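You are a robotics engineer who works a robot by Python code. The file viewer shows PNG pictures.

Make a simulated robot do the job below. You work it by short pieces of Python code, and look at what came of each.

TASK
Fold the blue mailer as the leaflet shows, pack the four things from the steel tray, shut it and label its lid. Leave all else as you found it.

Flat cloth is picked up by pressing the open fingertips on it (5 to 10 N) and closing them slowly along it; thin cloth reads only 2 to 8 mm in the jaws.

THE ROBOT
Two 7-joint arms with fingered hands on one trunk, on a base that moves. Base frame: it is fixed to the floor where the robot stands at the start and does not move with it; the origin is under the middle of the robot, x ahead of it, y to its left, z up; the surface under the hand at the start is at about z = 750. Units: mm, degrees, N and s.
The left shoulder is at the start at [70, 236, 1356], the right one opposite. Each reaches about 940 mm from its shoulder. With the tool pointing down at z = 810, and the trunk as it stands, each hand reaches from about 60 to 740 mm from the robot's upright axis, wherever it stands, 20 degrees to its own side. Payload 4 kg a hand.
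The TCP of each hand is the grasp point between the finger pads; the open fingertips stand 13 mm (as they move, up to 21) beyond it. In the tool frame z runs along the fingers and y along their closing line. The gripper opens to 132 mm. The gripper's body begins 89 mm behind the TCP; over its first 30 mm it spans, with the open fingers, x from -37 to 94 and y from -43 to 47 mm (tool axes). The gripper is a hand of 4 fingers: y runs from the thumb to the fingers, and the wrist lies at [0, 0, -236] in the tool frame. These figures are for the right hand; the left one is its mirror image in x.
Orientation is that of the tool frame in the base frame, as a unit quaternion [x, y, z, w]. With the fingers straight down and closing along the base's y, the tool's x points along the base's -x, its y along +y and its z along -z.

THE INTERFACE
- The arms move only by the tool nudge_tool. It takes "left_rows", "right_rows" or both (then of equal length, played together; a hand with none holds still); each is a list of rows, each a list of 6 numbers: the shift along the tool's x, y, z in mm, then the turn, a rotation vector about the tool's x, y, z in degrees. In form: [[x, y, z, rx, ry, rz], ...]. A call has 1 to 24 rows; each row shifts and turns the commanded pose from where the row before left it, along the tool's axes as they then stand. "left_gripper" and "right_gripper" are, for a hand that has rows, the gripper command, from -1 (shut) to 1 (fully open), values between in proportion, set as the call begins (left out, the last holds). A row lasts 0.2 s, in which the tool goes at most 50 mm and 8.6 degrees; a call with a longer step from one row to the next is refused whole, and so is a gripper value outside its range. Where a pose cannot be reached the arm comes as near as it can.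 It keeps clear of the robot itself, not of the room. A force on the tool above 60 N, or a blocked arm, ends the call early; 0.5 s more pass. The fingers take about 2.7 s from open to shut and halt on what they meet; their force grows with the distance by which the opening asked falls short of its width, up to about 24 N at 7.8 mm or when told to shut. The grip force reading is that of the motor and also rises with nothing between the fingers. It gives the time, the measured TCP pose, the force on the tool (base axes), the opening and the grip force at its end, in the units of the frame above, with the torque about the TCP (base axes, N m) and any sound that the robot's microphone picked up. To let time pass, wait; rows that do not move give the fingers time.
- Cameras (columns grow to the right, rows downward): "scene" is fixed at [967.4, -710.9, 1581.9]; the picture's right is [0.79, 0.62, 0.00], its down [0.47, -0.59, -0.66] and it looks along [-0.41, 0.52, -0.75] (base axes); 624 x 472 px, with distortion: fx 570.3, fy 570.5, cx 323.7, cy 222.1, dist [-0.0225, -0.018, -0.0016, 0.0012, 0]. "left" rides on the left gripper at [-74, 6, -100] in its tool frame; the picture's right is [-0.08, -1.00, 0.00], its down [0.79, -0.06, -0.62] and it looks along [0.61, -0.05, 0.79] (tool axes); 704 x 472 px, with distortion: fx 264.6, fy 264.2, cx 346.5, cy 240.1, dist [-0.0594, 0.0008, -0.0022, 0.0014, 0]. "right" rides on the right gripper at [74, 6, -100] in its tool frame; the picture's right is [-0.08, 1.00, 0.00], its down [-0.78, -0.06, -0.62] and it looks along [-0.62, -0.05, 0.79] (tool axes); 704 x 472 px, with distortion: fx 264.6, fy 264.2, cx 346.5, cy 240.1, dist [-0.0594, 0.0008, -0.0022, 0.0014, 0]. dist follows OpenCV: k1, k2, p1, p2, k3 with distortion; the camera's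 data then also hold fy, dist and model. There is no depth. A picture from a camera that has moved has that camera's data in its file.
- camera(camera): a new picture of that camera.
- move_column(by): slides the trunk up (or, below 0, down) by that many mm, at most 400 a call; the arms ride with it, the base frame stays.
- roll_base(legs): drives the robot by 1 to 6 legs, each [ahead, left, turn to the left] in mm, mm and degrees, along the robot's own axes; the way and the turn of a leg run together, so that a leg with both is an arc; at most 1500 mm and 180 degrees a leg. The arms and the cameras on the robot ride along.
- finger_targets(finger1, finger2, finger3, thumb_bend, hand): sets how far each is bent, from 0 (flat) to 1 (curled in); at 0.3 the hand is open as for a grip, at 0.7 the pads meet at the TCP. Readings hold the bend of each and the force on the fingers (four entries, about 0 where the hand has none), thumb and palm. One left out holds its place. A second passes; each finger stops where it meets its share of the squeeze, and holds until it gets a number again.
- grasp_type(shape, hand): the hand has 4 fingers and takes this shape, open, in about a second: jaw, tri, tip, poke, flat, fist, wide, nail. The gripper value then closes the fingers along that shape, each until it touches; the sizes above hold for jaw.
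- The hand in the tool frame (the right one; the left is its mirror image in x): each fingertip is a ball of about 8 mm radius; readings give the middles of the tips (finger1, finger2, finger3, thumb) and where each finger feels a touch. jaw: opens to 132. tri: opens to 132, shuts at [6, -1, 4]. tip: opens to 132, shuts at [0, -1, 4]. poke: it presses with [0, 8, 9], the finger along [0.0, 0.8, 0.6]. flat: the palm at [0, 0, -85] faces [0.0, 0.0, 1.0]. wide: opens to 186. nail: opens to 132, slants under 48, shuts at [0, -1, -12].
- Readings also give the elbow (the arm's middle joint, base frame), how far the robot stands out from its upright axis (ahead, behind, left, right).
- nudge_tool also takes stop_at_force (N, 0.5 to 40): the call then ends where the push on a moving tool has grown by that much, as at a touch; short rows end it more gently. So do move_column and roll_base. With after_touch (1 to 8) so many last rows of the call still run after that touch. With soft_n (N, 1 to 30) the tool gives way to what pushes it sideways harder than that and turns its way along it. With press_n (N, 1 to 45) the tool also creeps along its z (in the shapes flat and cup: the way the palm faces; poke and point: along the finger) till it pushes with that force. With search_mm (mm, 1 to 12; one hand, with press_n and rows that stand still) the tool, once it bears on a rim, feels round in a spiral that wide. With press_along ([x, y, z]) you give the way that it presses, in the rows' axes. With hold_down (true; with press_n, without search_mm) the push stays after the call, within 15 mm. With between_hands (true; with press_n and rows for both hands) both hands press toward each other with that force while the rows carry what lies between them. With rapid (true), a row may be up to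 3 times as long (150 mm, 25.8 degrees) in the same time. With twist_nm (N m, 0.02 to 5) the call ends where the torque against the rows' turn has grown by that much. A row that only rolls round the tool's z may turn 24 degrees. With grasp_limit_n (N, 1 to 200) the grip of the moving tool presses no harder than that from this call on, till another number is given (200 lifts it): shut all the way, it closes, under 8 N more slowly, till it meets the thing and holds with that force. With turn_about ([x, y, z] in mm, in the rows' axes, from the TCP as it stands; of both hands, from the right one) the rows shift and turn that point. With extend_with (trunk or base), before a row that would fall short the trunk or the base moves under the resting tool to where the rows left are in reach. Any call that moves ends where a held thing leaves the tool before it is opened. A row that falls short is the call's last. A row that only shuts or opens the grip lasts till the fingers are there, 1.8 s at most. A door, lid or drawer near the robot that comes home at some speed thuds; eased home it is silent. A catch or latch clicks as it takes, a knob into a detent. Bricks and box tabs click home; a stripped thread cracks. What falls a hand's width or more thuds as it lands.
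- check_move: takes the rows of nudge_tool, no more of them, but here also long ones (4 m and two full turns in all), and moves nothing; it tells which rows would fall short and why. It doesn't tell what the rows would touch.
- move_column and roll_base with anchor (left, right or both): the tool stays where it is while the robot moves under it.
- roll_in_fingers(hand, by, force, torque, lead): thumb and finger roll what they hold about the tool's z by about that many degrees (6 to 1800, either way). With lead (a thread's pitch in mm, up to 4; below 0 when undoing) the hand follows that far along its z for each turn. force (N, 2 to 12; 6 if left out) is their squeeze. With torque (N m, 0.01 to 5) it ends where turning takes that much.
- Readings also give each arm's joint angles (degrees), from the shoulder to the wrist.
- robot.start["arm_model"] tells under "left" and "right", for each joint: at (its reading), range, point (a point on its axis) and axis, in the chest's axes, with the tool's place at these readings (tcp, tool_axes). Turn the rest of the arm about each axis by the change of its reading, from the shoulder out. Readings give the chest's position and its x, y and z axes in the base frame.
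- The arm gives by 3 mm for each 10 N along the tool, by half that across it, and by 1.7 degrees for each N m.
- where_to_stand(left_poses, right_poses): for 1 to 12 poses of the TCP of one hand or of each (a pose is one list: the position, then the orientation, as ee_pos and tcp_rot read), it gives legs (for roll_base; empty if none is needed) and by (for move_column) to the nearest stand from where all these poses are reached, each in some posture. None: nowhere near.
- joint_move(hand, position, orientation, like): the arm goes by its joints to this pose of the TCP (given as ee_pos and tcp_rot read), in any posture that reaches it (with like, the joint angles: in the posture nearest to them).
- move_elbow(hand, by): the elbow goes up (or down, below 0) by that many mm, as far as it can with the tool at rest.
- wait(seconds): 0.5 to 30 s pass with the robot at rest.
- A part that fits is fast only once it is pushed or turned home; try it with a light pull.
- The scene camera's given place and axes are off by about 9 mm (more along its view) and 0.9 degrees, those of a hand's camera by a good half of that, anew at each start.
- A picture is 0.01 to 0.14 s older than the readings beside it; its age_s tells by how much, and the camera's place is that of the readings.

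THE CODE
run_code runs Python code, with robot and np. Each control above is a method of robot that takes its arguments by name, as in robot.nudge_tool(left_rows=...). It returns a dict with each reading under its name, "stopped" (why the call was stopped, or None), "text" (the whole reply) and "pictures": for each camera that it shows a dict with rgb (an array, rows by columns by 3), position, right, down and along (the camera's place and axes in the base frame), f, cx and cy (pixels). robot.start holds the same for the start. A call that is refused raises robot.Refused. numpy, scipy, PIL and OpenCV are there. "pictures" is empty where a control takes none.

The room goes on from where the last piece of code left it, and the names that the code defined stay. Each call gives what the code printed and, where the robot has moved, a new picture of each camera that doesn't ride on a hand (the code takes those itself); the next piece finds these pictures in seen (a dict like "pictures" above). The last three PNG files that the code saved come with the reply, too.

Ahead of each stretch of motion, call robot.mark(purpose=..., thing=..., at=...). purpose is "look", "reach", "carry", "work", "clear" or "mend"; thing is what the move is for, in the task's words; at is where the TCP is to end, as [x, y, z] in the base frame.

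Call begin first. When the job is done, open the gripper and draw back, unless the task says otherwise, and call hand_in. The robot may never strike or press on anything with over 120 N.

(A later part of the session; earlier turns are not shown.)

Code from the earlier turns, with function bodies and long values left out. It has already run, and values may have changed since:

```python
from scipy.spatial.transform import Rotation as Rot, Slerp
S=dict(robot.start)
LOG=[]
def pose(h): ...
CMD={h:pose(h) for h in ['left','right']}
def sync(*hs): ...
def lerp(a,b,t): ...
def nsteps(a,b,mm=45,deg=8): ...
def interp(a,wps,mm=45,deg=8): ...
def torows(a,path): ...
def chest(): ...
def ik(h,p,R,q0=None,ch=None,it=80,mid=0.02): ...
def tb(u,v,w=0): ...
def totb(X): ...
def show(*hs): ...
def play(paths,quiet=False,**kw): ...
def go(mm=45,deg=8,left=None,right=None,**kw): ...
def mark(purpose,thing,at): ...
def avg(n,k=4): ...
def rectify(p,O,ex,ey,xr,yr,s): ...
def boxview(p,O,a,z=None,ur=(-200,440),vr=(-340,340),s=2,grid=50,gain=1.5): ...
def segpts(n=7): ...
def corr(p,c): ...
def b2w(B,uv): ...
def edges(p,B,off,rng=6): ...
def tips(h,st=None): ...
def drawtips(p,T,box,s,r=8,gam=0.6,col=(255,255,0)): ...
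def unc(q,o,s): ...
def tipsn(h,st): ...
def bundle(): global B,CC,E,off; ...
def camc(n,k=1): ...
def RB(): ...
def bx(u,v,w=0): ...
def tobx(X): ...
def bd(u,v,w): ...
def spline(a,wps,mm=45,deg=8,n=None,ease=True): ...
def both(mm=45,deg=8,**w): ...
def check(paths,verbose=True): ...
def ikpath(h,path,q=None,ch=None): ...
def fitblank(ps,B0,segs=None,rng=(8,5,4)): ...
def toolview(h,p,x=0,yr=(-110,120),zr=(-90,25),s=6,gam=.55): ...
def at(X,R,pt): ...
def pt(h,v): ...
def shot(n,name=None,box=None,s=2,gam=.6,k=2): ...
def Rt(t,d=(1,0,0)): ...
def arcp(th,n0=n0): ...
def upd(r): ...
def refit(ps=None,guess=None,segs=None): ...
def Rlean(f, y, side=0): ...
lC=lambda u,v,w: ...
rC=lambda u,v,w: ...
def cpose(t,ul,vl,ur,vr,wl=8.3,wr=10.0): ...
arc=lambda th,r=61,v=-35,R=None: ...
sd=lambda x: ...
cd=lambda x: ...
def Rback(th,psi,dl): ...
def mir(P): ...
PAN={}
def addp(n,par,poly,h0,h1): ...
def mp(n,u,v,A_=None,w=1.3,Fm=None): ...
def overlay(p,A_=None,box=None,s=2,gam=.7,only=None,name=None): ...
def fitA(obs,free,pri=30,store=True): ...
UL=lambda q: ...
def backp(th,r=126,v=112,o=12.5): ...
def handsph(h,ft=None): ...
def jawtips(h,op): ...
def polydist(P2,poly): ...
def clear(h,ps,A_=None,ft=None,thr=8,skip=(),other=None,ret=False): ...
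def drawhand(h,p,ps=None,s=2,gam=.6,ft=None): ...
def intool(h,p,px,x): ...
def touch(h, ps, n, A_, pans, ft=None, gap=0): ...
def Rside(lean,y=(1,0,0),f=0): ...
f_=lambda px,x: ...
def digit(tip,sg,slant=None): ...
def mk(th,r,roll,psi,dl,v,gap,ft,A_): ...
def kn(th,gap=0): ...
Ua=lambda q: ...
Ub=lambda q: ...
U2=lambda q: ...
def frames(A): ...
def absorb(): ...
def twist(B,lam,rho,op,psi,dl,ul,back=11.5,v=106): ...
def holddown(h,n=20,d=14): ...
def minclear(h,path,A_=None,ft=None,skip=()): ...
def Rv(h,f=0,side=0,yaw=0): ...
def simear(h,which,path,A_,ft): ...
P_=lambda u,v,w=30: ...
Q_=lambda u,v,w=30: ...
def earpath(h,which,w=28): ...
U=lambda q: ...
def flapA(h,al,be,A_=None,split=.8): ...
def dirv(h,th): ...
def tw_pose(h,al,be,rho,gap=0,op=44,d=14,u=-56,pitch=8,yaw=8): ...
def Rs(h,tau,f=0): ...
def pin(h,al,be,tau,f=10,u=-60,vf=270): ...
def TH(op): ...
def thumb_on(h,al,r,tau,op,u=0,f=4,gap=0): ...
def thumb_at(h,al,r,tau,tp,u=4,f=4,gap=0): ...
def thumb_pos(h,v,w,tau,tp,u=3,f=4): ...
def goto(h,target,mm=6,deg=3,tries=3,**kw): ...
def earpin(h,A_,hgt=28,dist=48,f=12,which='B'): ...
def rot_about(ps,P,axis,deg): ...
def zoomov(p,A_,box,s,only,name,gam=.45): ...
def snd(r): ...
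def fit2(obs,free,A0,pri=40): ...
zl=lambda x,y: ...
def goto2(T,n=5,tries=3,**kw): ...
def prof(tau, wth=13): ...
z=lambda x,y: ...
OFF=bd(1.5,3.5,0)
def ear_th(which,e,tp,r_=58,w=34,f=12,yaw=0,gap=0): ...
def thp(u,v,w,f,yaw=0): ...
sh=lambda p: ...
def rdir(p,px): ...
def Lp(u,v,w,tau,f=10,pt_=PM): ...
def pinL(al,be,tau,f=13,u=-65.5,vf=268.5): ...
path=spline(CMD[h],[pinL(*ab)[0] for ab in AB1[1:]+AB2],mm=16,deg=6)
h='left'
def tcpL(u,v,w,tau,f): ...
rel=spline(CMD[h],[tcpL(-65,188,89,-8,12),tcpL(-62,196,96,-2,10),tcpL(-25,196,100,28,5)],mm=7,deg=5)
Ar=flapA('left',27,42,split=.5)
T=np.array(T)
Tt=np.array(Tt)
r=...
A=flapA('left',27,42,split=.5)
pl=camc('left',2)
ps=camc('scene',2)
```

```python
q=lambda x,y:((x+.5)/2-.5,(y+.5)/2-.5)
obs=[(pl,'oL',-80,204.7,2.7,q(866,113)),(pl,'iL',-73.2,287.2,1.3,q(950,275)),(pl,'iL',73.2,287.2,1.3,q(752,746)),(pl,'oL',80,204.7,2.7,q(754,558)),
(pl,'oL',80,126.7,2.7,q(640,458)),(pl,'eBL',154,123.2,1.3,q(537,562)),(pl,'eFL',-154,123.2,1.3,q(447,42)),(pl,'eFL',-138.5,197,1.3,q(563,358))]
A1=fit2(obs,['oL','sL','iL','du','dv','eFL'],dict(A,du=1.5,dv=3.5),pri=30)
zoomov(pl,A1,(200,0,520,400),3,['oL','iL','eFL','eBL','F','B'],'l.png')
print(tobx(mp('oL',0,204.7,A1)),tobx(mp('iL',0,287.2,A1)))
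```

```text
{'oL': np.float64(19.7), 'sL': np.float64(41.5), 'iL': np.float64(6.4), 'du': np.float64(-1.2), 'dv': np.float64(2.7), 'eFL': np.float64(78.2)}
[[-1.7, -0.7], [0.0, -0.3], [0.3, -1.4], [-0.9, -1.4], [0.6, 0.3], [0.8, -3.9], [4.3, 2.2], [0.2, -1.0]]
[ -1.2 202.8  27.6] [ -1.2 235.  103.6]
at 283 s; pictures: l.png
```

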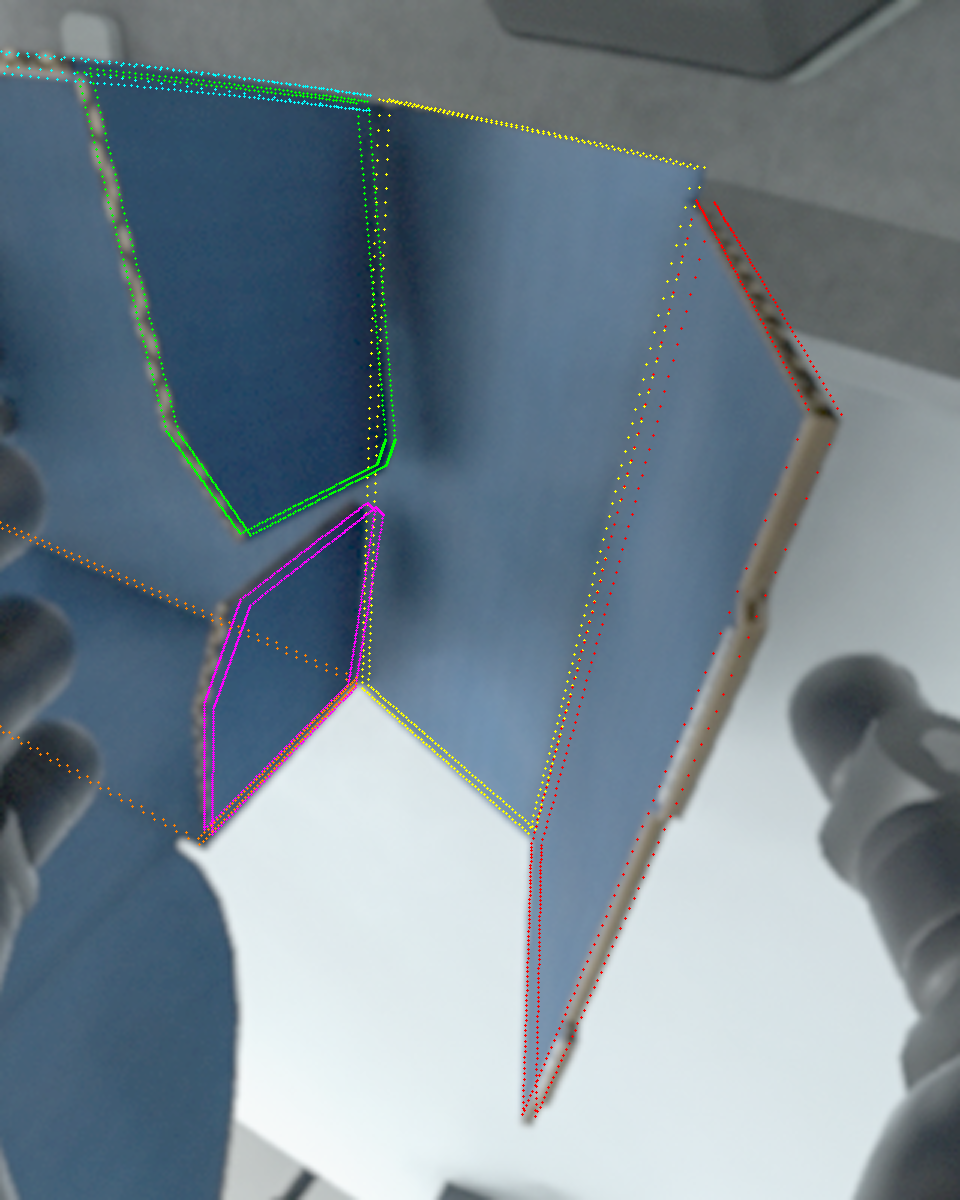

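```python
print(tobx(mp('oR',0,-150,w=0)),tobx(mp('oR',0,-150,w=2.7)))
h='left'; sync(h)
OFF=bd(0.5,3.0,0)
A=dict(A1,du=0.,dv=0.)
tp=np.array(S['left_fingertips'][3]); print(tp)
def thL(v,w,tau,u=0,f=4,tp_=None): return at(bx(u,v,w)+OFF,Rs('left',tau,f),tp if tp_ is None else tp_)
def onL(al,r_,tau,u=2):
    c=np.array([126.7,1.35])+r_*np.array([cd(al),sd(al)])+10.5*np.array([sd(al),-cd(al)])
    return thL(c[0],c[1],tau,u)
W=[(thL(226,29,36,-10),20),(thL(208,18,40,-3),20),(onL(30,72,45),30),(onL(42,65,51),42),(onL(58,63,56),58),(onL(75,63,59),75),(onL(88,63,60),88)]
for p_,al in W:
    print(al,tobx(p_[0]+p_[1]@tp-OFF).round(0),clear(h,sh(p_),dict(A,oL=al),thr=12,other=('right',pose('right'))))
path=spline(CMD[h],[w[0] for w in W],mm=13,deg=5)
check({h:path})
# clearance of the fingers to the inner wall along the way
def alpha_for(p_):
    c=tobx(p_[0]+p_[1]@tp-OFF)[1:]-[126.7,1.35]; r_=np.linalg.norm(c)
    return max(20,np.degrees(np.arctan2(c[1],c[0])+np.arcsin(10.5/r_))) if r_<88 else 20
for p_ in path:
    al=alpha_for(p_); print(round(al),clear(h,sh(p_),dict(A,oL=al),thr=14,skip=('oL','eFL','eBL')))
```

```text
[   0.  -128.1   24.6] [   0.  -125.4   24.6]
[  0.5 -63.3   4.5]
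20 [-10. 226.  29.] sL:thtip+12 iL:thP+8
20 [ -3. 208.  18.] table:thtip+8 oL:thtip+1 sL:thtip+1 iL:thP-5
30 [  2. 194.  28.] oL:thD-3 sL:thD-3 iL:thD+0
42 [  2. 182.  37.] oL:thtip-1 sL:thD-0 iL:thD+5
58 [  2. 169.  49.] oL:thtip-1 sL:thD+4 iL:thD+11
75 [  2. 153.  59.] eFL:thtip+9 eBL:thtip+9 oL:thtip-1 sL:thD+7
88 [  2. 139.  64.] eFL:thtip+3 eBL:thtip-3 oL:thtip-1 sL:thtip+7
11 rows: every row is in reach
left fingertips at the last pose, as now bent (base frame): [[389.0, 298.0, 920.0], [411.0, 294.0, 922.0], [434.0, 290.0, 923.0], [425.0, 356.0, 816.0]]
20 
20 
20 sL:thtip+10 iL:thP+7
20 table:thtip+9 sL:thtip+3 iL:thP-3
23 table:thtip+11 sL:thD-3 iL:thP-4
32 sL:thD-2 iL:thD+1
42 sL:thD-0 iL:thD+5
53 sL:thD+3 iL:thD+9
64 sL:thD+5 iL:thD+13
76 sL:thtip+7
88 sL:thtip+7
at 283 s; pictures: scene
```

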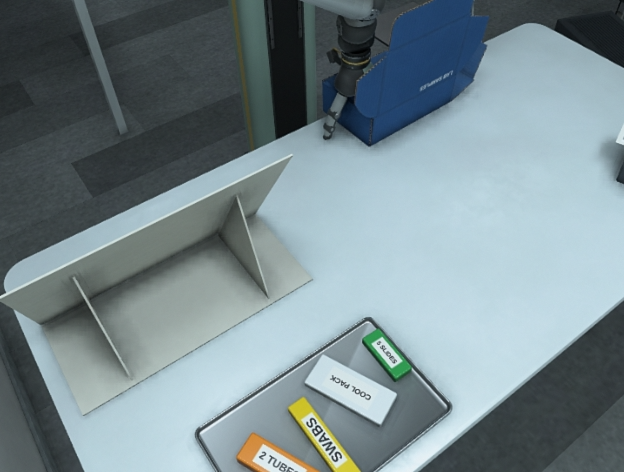

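```python
W=[(thL(227,29,39,-10),20),(thL(208,19,45,-3),20),(onL(30,72,49),30),(onL(42,65,53),42),(onL(58,63,57),58),(onL(75,63,59),75),(onL(87,63,60),87)]
path=spline(CMD[h],[w[0] for w in W],mm=9,deg=4)
print(check({h:path},False)[:60])
for p_ in path:
    al=alpha_for(p_); print(round(al),clear(h,sh(p_),dict(A,oL=al),thr=10,skip=('oL','eFL','eBL')))
mark('work','left side wall of the mailer',path[-1][0])
r=play({h:path}); snd(r)
show('left','right'); print(tobx(tips(h)-OFF),S.get('left_touch'))
A=dict(A,oL=88,eFL=88,eBL=88)
Ao=dict(A,du=.5,dv=3)
pl=camc('left',2); overlay(pl,Ao,name='l.png',only=['oL','sL','iL','eFL','eBL','F','B']); pr=camc('right',2); overlay(pr,Ao,name='r.png',only=['oL','sL','iL','eFL','eBL','F','B'])
```

```text
every row is in reach
left fingertips at the last pose, as n
20 
20 
20 
20 
20 sL:thtip+4 iL:thP+6
20 table:thtip+9 sL:thtip-1 iL:thP+1
26 sL:thD-2 iL:thD+1
32 sL:thD-2 iL:thD+2
40 sL:thD-0 iL:thD+5
47 sL:thD+2 iL:thD+8
55 sL:thD+4
63 sL:thD+5
71 sL:thD+6
79 sL:thtip+7
87 sL:thtip+7
>> ["left joints allow a turn about the tool's z of: [210.0, -140.0]", 'stops so far: 3, the hardest at 62 N']
[]
left tb [ 55.3 355.3 122.5] dcmd [-1.1 -0.5  1.5] 0.3 F [-0.3  1.8 -0.3] w 106.9 ff [0.1, 0.0, 0.1, 0.0, 1.7, 0.1] q [  60.   65. -120.  111.   -0.   20.   35.]
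right tb [ 61.8 140.1  12.3] dcmd [0.1 2.  0.6] 0.2 F [ 0.7 -2.1 20.6] w 131.8 ff [9.7, 4.3, 3.7, 0.1, 3.2, 0.0] q [  65.   25. -114.  102.  -59.  -29.   72.]
stopped None t 286.5
[[-21.5  76.2 170.9]
 [  0.6  77.3 172.5]
 [ 23.9  77.8 172.5]
 [  0.1 139.6  67.1]] [None, None, None, [-0.5, -56.7, 9.9]]
at 286 s; pictures: scene, l.png, r.png
```

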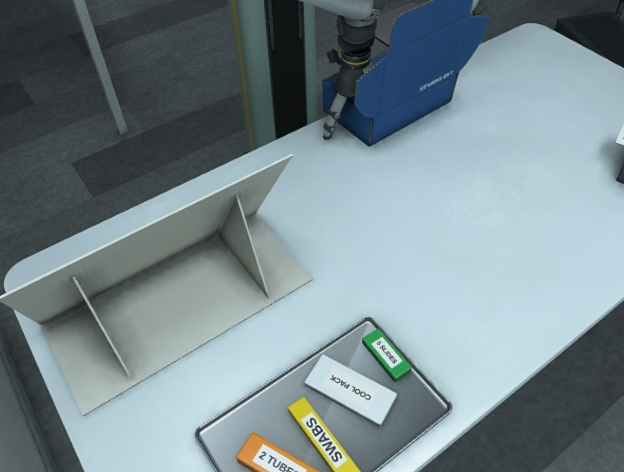

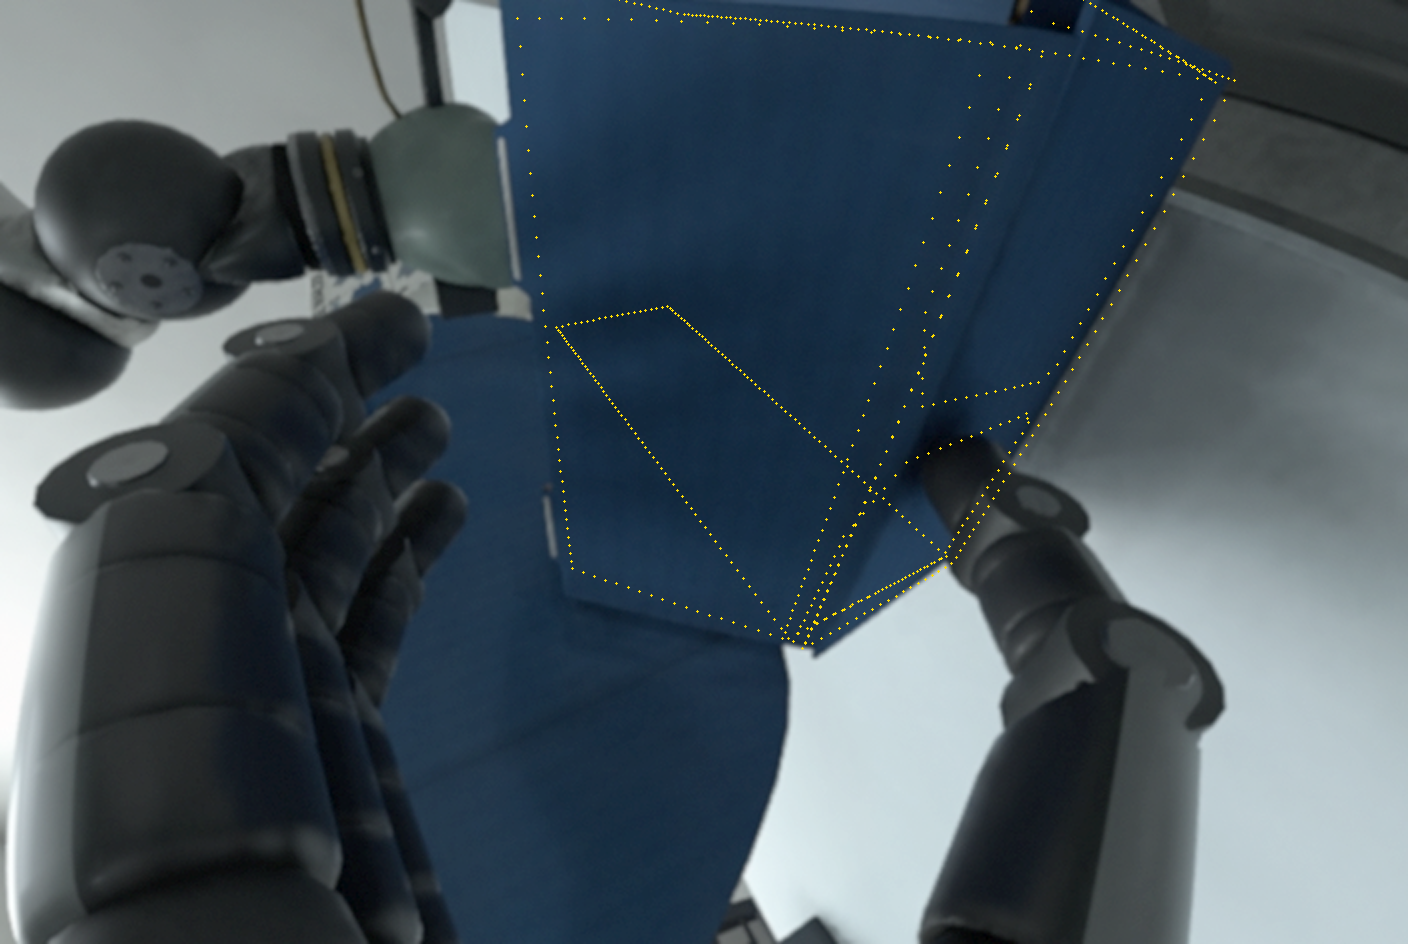

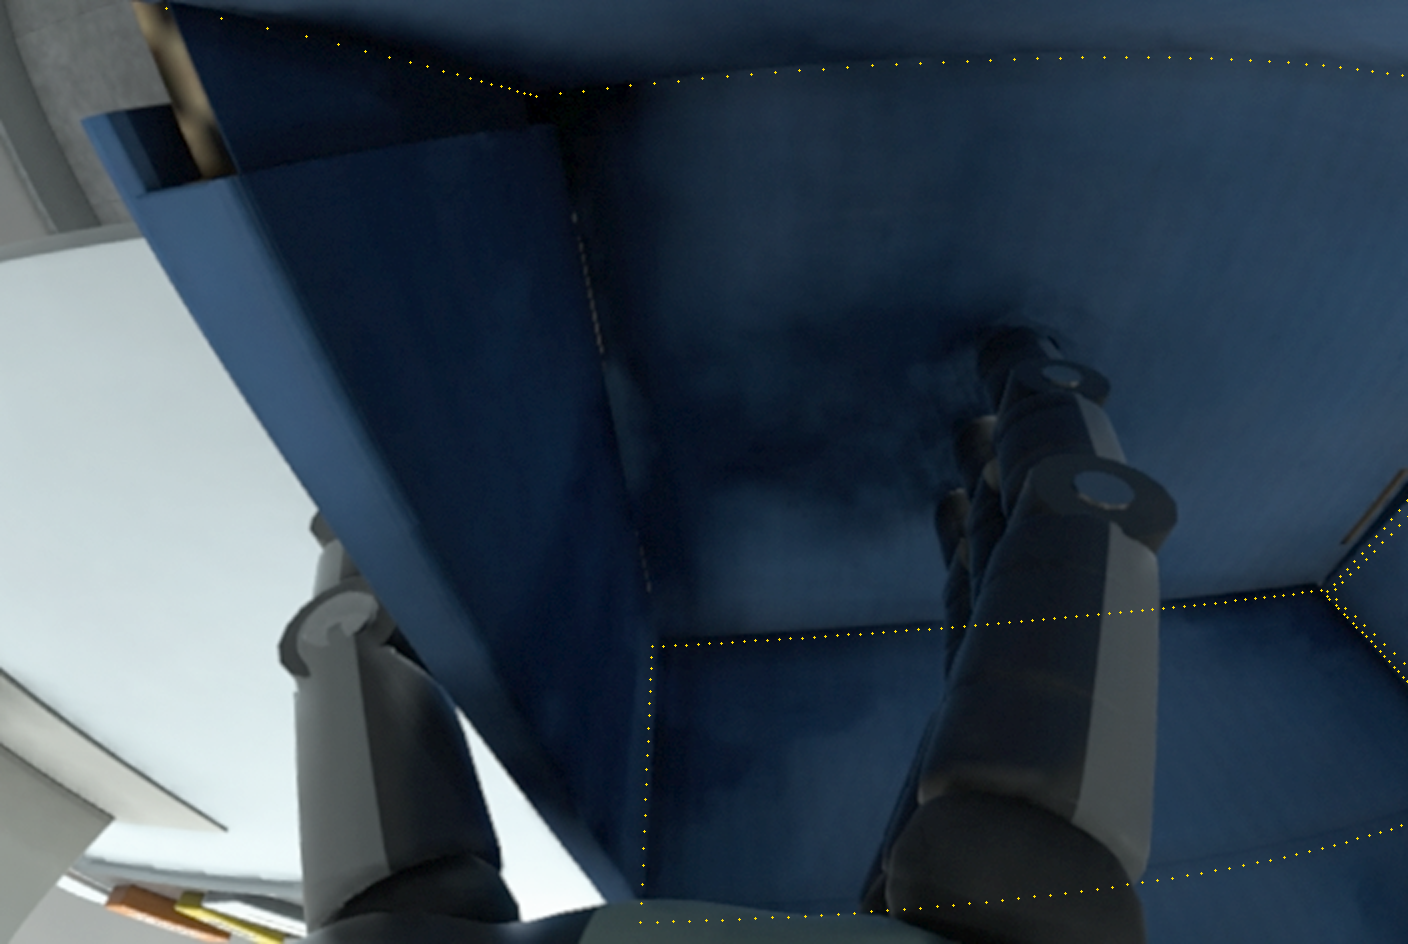

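```python
obs=[(pl,'oL',80,204.7,0,q(816,656)),(pl,'iL',73.2,287.2,0,q(565,594)),(pl,'oL',-80,126.7,0,q(1232,72)),(pl,'oL',80,126.7,0,q(950,562)),(pl,'iL',-27,287.2,0,q(529,290),.5)]
A1=fit2(obs,['oL','sL','du','dv'],dict(A,du=.5,dv=3),pri=10)
zoomov(pl,A1,(220,0,660,360),3,['oL','iL','sL'],'l.png')
print(tobx(mp('oL',0,204.7,A1)),tobx(mp('iL',0,287.2,A1)))
def ftb(bf,bt):
    yf=np.interp(bf,[.3,.38,.5,.575,.62,.69,.75,.85],[74,61,41,28.5,20.5,9.5,0,-15]); yt=np.interp(bt,[.3,.38,.5,.575,.66,.7],[-76,-63,-43,-30,-16,-10])
    return [[-23,yf,5],[0,yf,5],[23,yf,5],[0,yt,4.3]]
def simwall(ps,ft,A_,be0):
    # smallest fold angle >= be0 at which the fingers do not cut the inner wall
    sp,nm=handsph('left',ft); keep=[i for i,n in enumerate(nm) if n.startswith('f2')]; X=tobx(ps[0]+sp[keep,:3]@ps[1].T)
    for be in np.arange(be0,185,1.):
        s_=min(90,41+(be-48)*.45); Fm=frames(dict(A_,sL=s_,iL=be-s_)); L=(X-Fm['iL'][1])@Fm['iL'][0]
        d=np.hypot(polydist(L[:,:2],PAN['iL'][1]),L[:,2]-1.3)-1.3-sp[keep,3]+1
        ins=(polydist(L[:,:2],PAN['iL'][1])<=0)&(L[:,2]>1.3)
        if d.min()>0 and not ins.any(): break
    i=d.argmin(); return be,nm[keep[i]],round(L[i,1]-212.2),round(d[i],1)
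Ah=dict(A1); be=A1['sL']+A1['iL']
sync(h)
for bf in (.38,.45,.5,.575,.62,.65,.68): print(bf,simwall(CMD[h],ftb(bf,.38),Ah,be))
```

```text
{'oL': np.float64(83.5), 'sL': np.float64(40.8), 'du': np.float64(-0.9), 'dv': np.float64(0.5)}
[[-1.0, 0.6], [0.4, -0.5], [0.4, -0.1], [0.4, -1.6], [-0.2, 1.5]]
[ -0.9 136.1  78.8] [ -0.9  83.  141.9]
0.38 (np.float64(47.176144528393586), 'f2tip', 100, np.float64(23.1))
0.45 (np.float64(47.176144528393586), 'f2tip', 88, np.float64(13.1))
0.5 (np.float64(47.176144528393586), 'f2tip', 80, np.float64(7.6))
0.575 (np.float64(47.176144528393586), 'f2tip', 68, np.float64(4.3))
0.62 (np.float64(47.176144528393586), 'f2tip', 60, np.float64(2.8))
0.65 (np.float64(47.176144528393586), 'f2tip', 55, np.float64(1.9))
0.68 (np.float64(47.176144528393586), 'f2tip', 51, np.float64(1.0))
at 286 s; pictures: l.png
```

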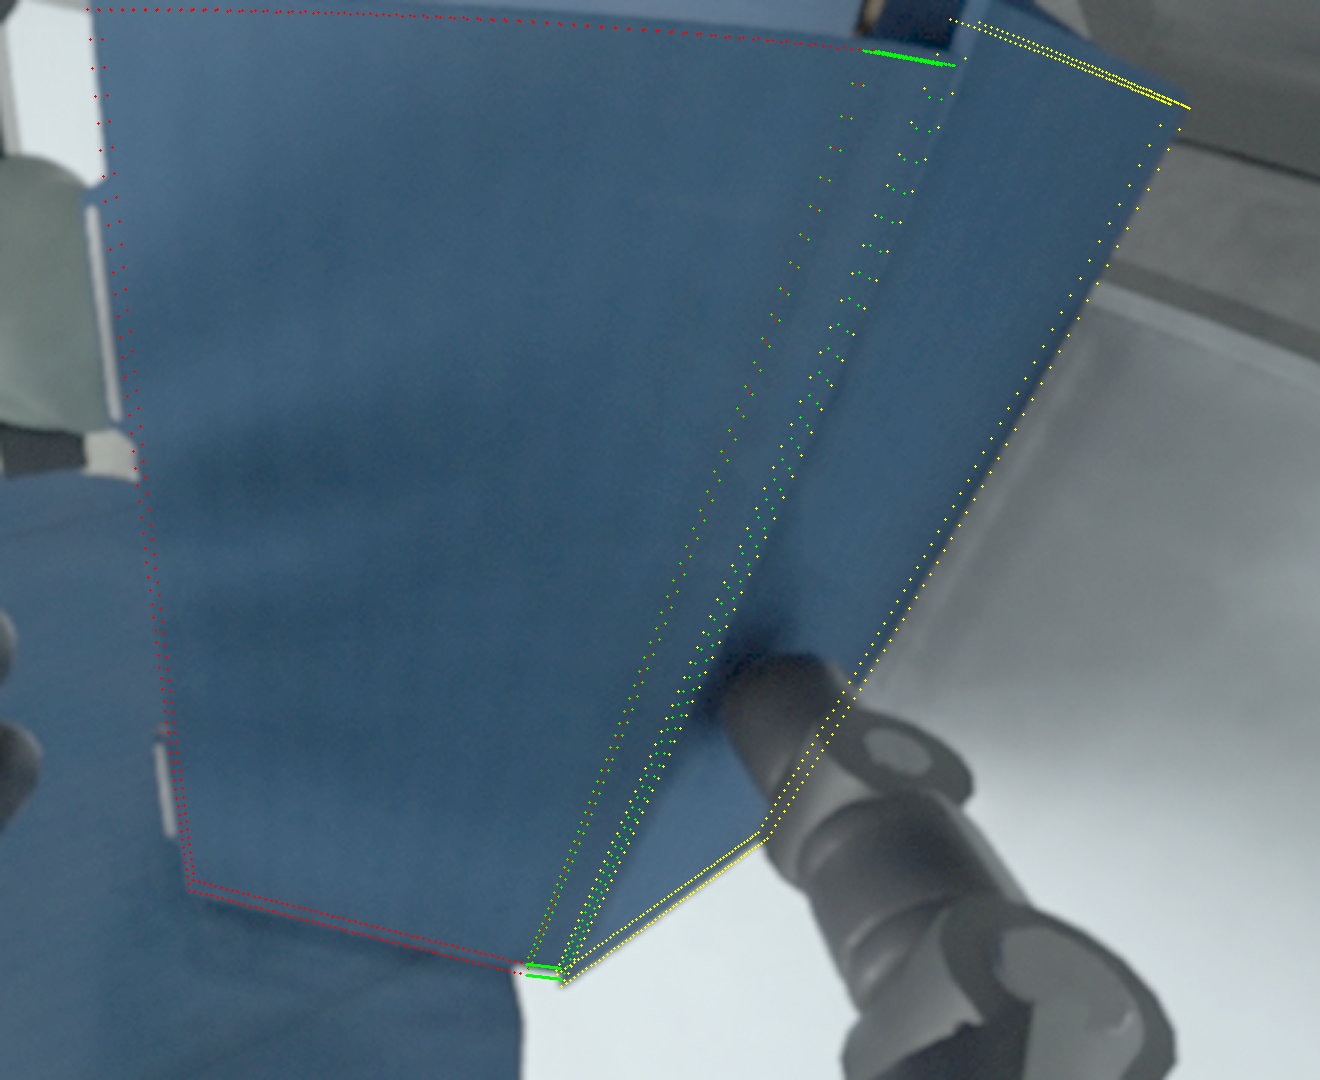

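```python
mark('work','left inner wall of the mailer',CMD[h][0])
r=upd(robot.finger_targets(finger1=.7,finger2=.7,finger3=.7,hand='left'))
print(S['left_bend'],S['left_finger forces'])
if min(S['left_bend'][:3])<.66:
    r=upd(robot.wait(seconds=.7)); print(S['left_bend'],S['left_finger forces'])
show('left'); print(tobx(tips(h)),S.get('left_touch'))
pl=shot('left','l.png')
OFF=bd(0,1.0,0); A=dict(A1,du=0.,dv=0.)
sync(h); tp=np.array(S['left_fingertips'][3]); ft=np.array(S['left_fingertips'])
W=[(140.5,64,50),(138.5,60,36),(138,44,33),(138,27,31),(146,21,20),(156,19,8)]
be=47
for v,w,tau in W:
    p_=thL(v,w,tau,u=0.5,tp_=tp); Aa=dict(A,oL=89); be,nm_,dd,g=simwall(sh(p_),ft,Aa,be); s_=min(90,41+(be-48)*.45)
    print((v,w,tau),'tcp',tobx(p_[0]).round(0),'tip',tobx(p_[0]+p_[1]@ft[1]).round(0),'gamma',round(89+be),nm_,dd,clear(h,sh(p_),dict(Aa,sL=s_,iL=be-s_),ft=ft,thr=8,skip=('eFL','eBL'),other=('right',pose('right'))))
```

```text
[0.61, 0.61, 0.61, 0.44] [0.3, 0.1, 0.0, 0.0, 1.2, 0.1]
[0.72, 0.7, 0.7, 0.44] [0.3, 0.0, 0.1, 0.0, 1.2, 0.1]
left tb [ 54.8 356.8 122.9] dcmd [-0.5  1.5  0.4] 0.2 F [-0.1  1.2  0. ] w 53.8 ff [0.3, 0.0, 0.1, 0.0, 1.2, 0.1] q [  60.   65. -120.  111.   -1.   20.   35.]
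stopped None t 288.5
[[-23.  110.  123.2]
 [  0.8 108.3 127.1]
 [ 23.9 109.9 128.2]
 [  0.5 143.6  67.9]] [None, None, None, [-0.4, -55.9, 11.1]]
(140.5, 64, 50) tcp [ -0. 105. 113.] tip [  1.  96. 116.] gamma 143 f2tip 41 oL:thtip+1 iL:f1tip-2
(138.5, 60, 36) tcp [-0. 93. 99.] tip [ 1. 83. 99.] gamma 170 f2tip 42 oL:thtip-1 iL:f1tip-3
(138, 44, 33) tcp [-0. 90. 80.] tip [ 1. 81. 80.] gamma 194 f2tip 41 oL:thtip-1 iL:f1tip-4
(138, 27, 31) tcp [-0. 89. 62.] tip [ 1. 79. 61.] gamma 215 f2tip 46 oL:thtip-0 iL:f1tip-5
(146, 21, 20) tcp [-0. 91. 45.] tip [ 1. 82. 43.] gamma 232 f2tip 54 oL:thtip+8 iL:f1tip-4
(156, 19, 8) tcp [-0. 97. 31.] tip [ 1. 89. 27.] gamma 246 f2tip 61 iL:f1tip-4
at 288 s; pictures: scene, l.png
```

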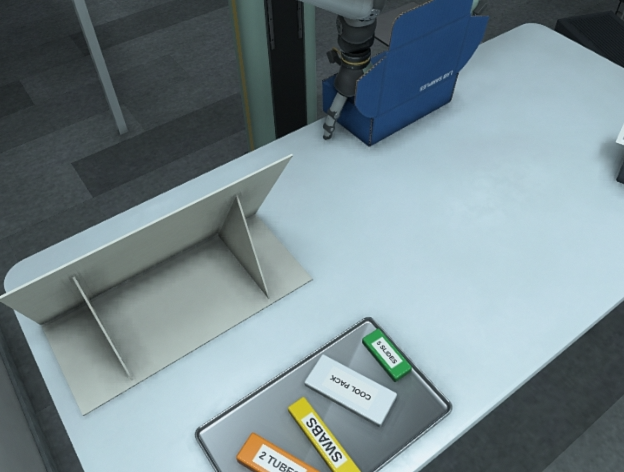

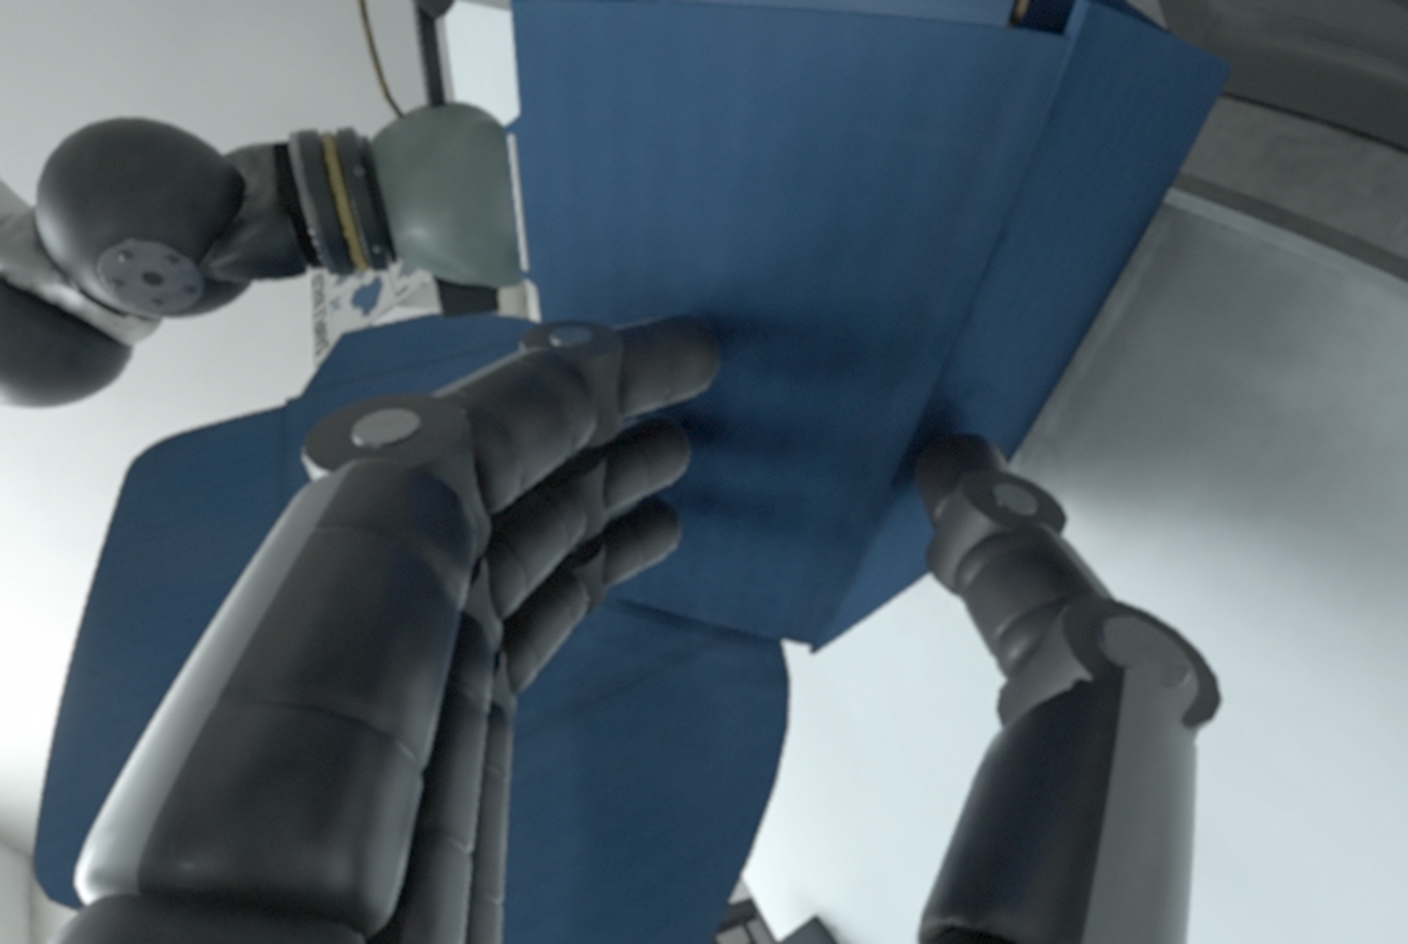

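```python
W=[(141,64,50),(139,58,38),(138.5,42,37),(138.5,25,37)]
be=47
for v,w,tau in W:
    p_=thL(v,w,tau,u=0.5,tp_=tp); Aa=dict(A,oL=89); be,nm_,dd,g=simwall(sh(p_),ft,Aa,be); s_=min(90,41+(be-48)*.45)
    print((v,w,tau),'tcp',tobx(p_[0]).round(0),'tip',tobx(p_[0]+p_[1]@ft[1]).round(0),'gamma',round(89+be),nm_,dd,clear(h,sh(p_),dict(Aa,sL=s_,iL=be-s_),ft=ft,thr=8,skip=('eFL','eBL'),other=('right',pose('right'))))
path=spline(CMD[h],[thL(v,w,tau,u=0.5,tp_=tp) for v,w,tau in W],mm=6,deg=4)
print(check({h:path},False)[:40],len(path))
mark('work','left inner wall of the mailer',path[-1][0])
r=play({h:path},stop_at_force=15); snd(r)
show('left','right'); print(tobx(tips(h)),S['left_bend'],S.get('left_touch'))
pl=shot('left','l.png'); pr=shot('right','r.png',box=(400,0,704,472))
```

```text
(141, 64, 50) tcp [ -0. 106. 113.] tip [  1.  97. 116.] gamma 143 f2tip 40 oL:thtip+2 iL:f1tip-2
(139, 58, 38) tcp [-0. 94. 99.] tip [ 1. 85. 99.] gamma 169 f2tip 40 oL:thtip-0 iL:f1tip-3
(138.5, 42, 37) tcp [-0. 93. 82.] tip [ 1. 84. 82.] gamma 192 f2tip 38 oL:thtip-0 iL:f1tip-4
(138.5, 25, 37) tcp [-0. 93. 65.] tip [ 1. 84. 65.] gamma 214 f2tip 41 oL:thtip+0 iL:f1tip-5
every row is in reach
left fingertips at 12
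>> ["left joints allow a turn about the tool's z of: [220.0, -140.0]", 'stops so far: 3, the hardest at 62 N']
[]
left tb [ 55.7 332.5  64.7] dcmd [ 0.4 -0.8 -0.2] 0.4 F [ 0.7 -0.8  3.9] w 53.1 ff [3.3, 0.0, 0.0, 0.0, 0.2, 0.0] q [  64.   54. -120.  114.  -14.  -10.   41.]
right tb [ 61.9 140.2  12. ] dcmd [0.2 2.1 0.3] 0.3 F [-0.1 -2.3 20.3] w 130.4 ff [8.6, 4.8, 4.2, 0.0, 2.9, 0.1] q [  65.   25. -114.  102.  -59.  -29.   72.]
stopped None t 291.7
[[-22.4  85.4  62.8]
 [  0.8  82.8  63.8]
 [ 24.   82.9  67.6]
 [  2.  137.9  25. ]] [0.71, 0.7, 0.7, 0.45] [[-23.2, -1.2, 6.2], None, None, [-0.5, -51.8, 10.4]]
at 292 s; pictures: scene, l.png, r.png
```

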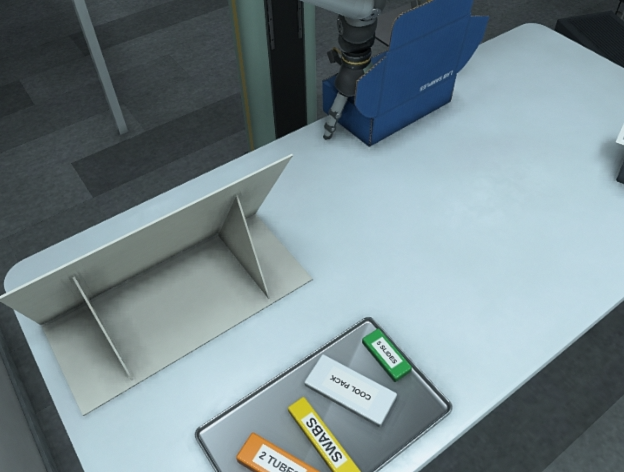

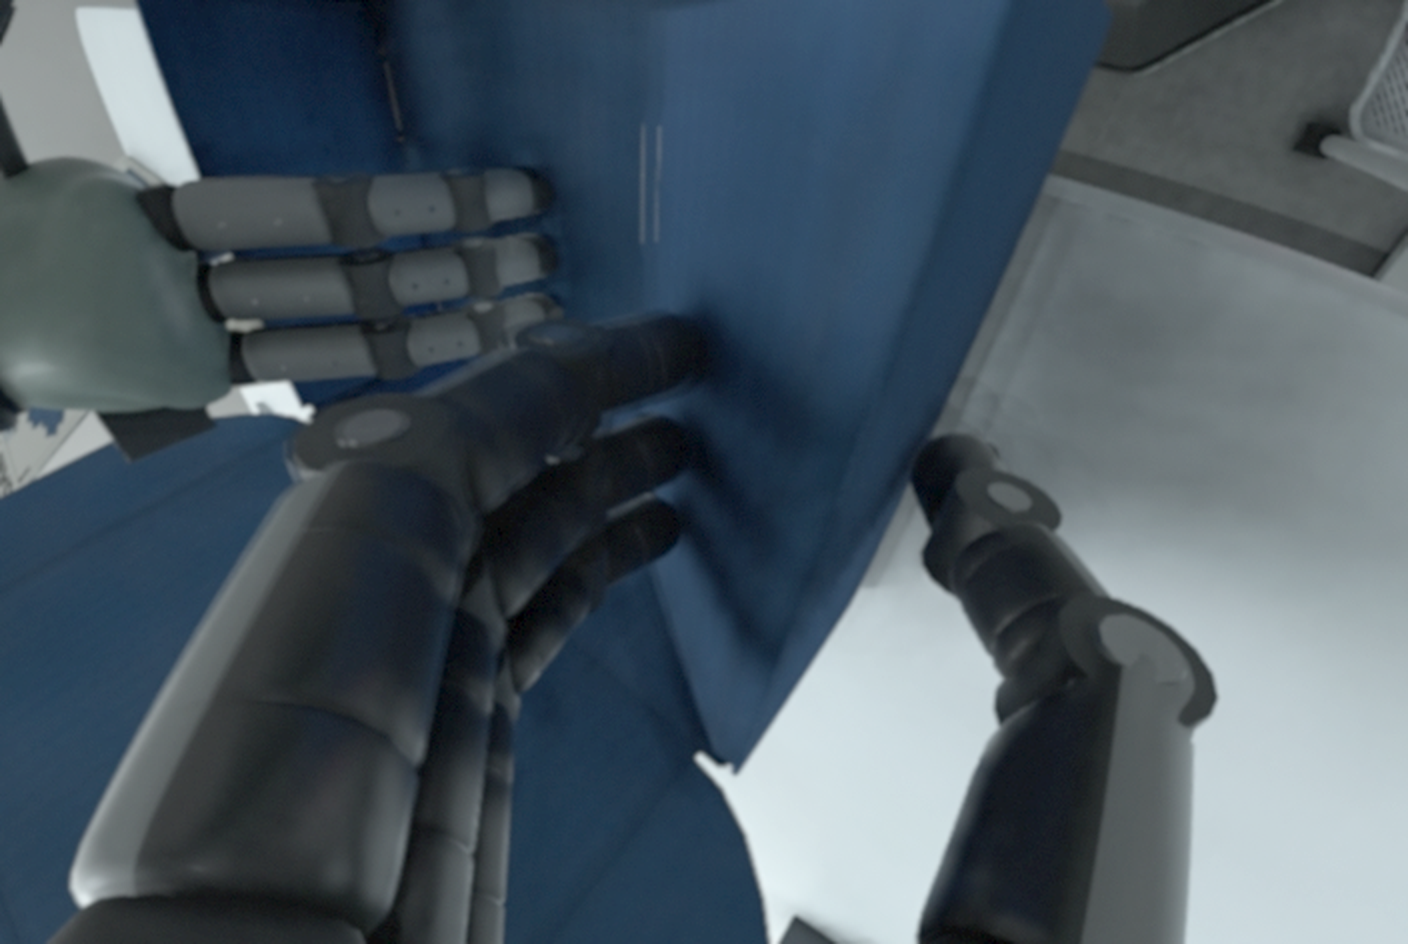

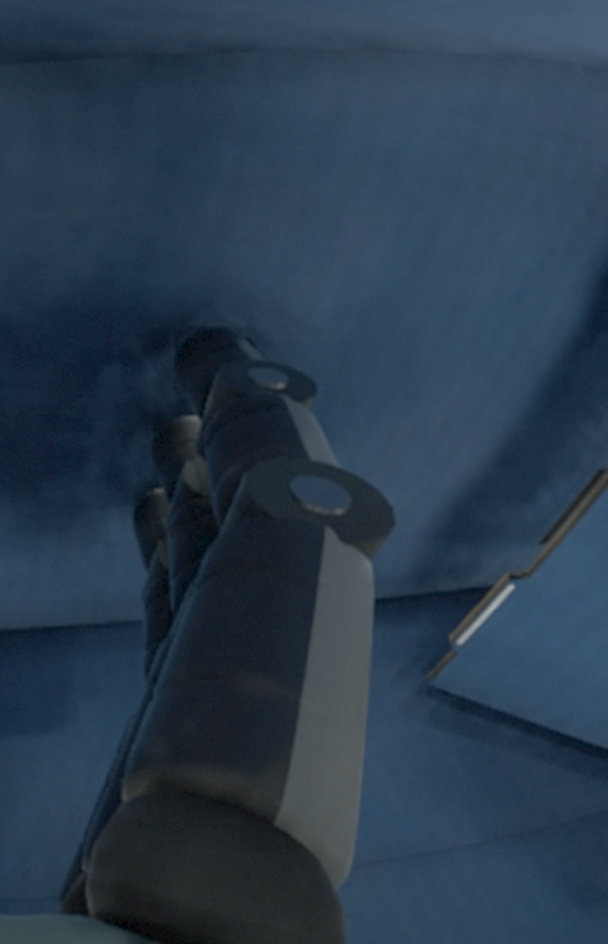

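```python
W=[(146,20,23),(158,19,9)]
path=spline(CMD[h],[thL(v,w,tau,u=0.5,tp_=tp) for v,w,tau in W],mm=6,deg=4)
print(check({h:path},False)[:40],len(path))
mark('work','left inner wall of the mailer',path[-1][0])
r=play({h:path},stop_at_force=10); snd(r)
show('left','right'); print(tobx(tips(h)),S['left_bend'],S.get('left_touch'))
pl=shot('left','l.png'); pr=shot('right','r.png',box=(400,0,704,472))
```

```text
every row is in reach
left fingertips at 7
>> ["left joints allow a turn about the tool's z of: [250.0, -110.0]", 'stops so far: 3, the hardest at 62 N']
[]
left tb [ 56.  338.5  31.5] dcmd [ 0.9 -1.1 -1. ] 0.3 F [-0.5 -2.2  1.6] w 55.9 ff [1.8, 0.1, 0.0, 0.1, 0.0, 0.0] q [  69.   34. -119.  112.  -45.  -32.   69.]
right tb [ 61.9 140.4  12.3] dcmd [0.3 2.2 0.6] 0.2 F [-0.6 -2.4 20.2] w 132.1 ff [8.6, 4.9, 3.8, 0.0, 3.0, 0.0] q [  65.   25. -114.  102.  -59.  -29.   72.]
stopped None t 293.9
[[-21.2  90.1  25.2]
 [  1.2  89.7  27.7]
 [ 24.2  91.1  28.6]
 [  2.4 157.1  18. ]] [0.7, 0.7, 0.7, 0.45] [[-23.0, 0.5, 7.3], None, None, None]
at 294 s; pictures: scene, l.png, r.png
```

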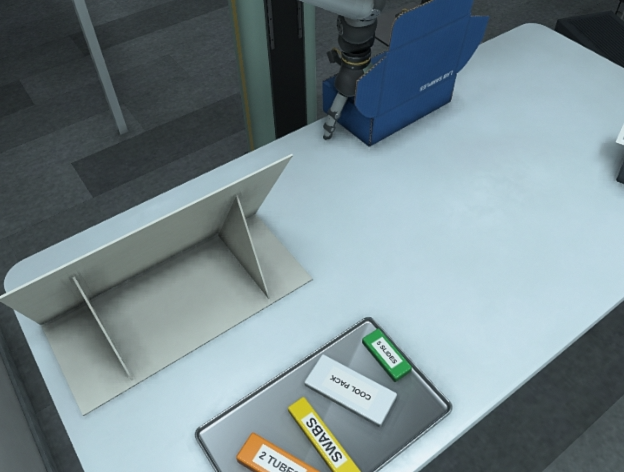

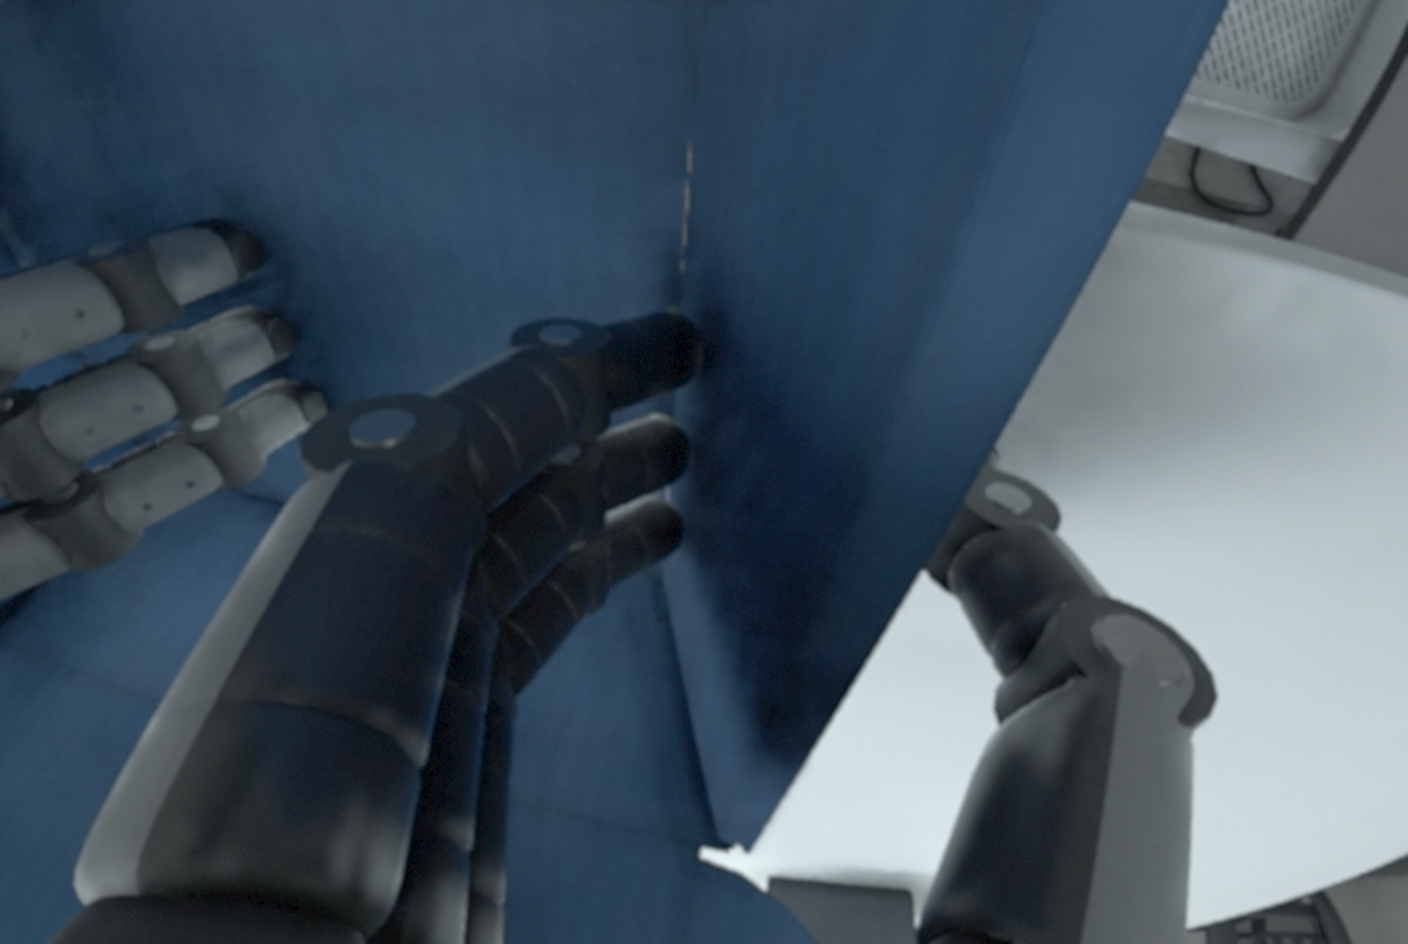

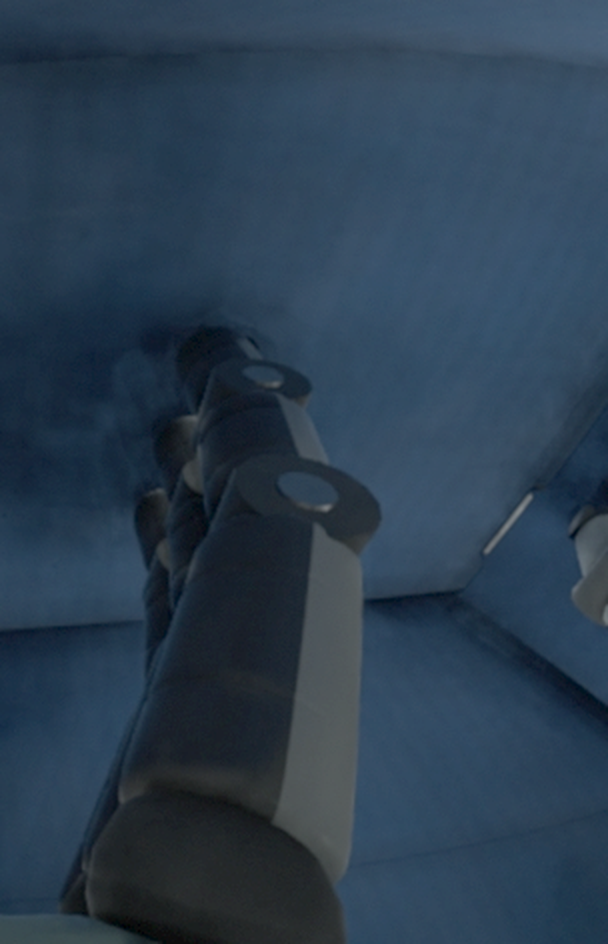

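```python
sync(h); a=CMD[h]; b=(bx(1,114,24),Rs('left',3,4))
path=[]
for i in range(1,11):
    t=i/10; p_=lerp(a,b,min(1,t*1.6)); x=tobx(p_[0]); x[1]=tobx(a[0])[1]+(114-tobx(a[0])[1])*t**1.6; path.append((bx(*x),p_[1]))
mark('work','left inner wall of the mailer',path[-1][0])
r=play({h:path+[path[-1]]*2},left_gripper=-1,grasp_limit_n=200); snd(r)
show('left','right'); print(tobx(tips(h)),S['left_bend'],S.get('left_touch'))
pl=shot('left','l.png'); pr=shot('right','r.png',box=(400,0,704,472))
```

```text
>> ["left joints allow a turn about the tool's z of: [260.0, -110.0]", 'stops so far: 3, the hardest at 62 N']
[]
left tb [ 56.  355.6  24.2] dcmd [0.3 1.5 0. ] 0.5 F [1.9 1.9 0.4] w 13.5 ff [4.2, 5.3, 5.2, 0.1, 16.7, 0.0] q [  69.   30. -119.  110.  -52.  -34.   75.]
right tb [ 63.1 142.1  13. ] dcmd [1.5 4.  1.3] 0.3 F [-1.3  2.1 18.6] w 132.2 ff [6.5, 5.2, 3.9, 0.0, 3.7, 0.1] q [  65.   25. -114.  102.  -59.  -29.   72.]
stopped None t 296.9
[[-20.8 115.   19.3]
 [  2.2 115.3  20.9]
 [ 23.7 115.5  22.9]
 [  2.  136.5  21.7]] [0.73, 0.73, 0.73, 0.6] [[-22.6, -4.7, 1.8], [0.6, -4.9, 2.9], [22.3, -5.3, 3.0], [-0.6, -15.1, 2.0]]
at 297 s; pictures: scene, l.png, r.png
```

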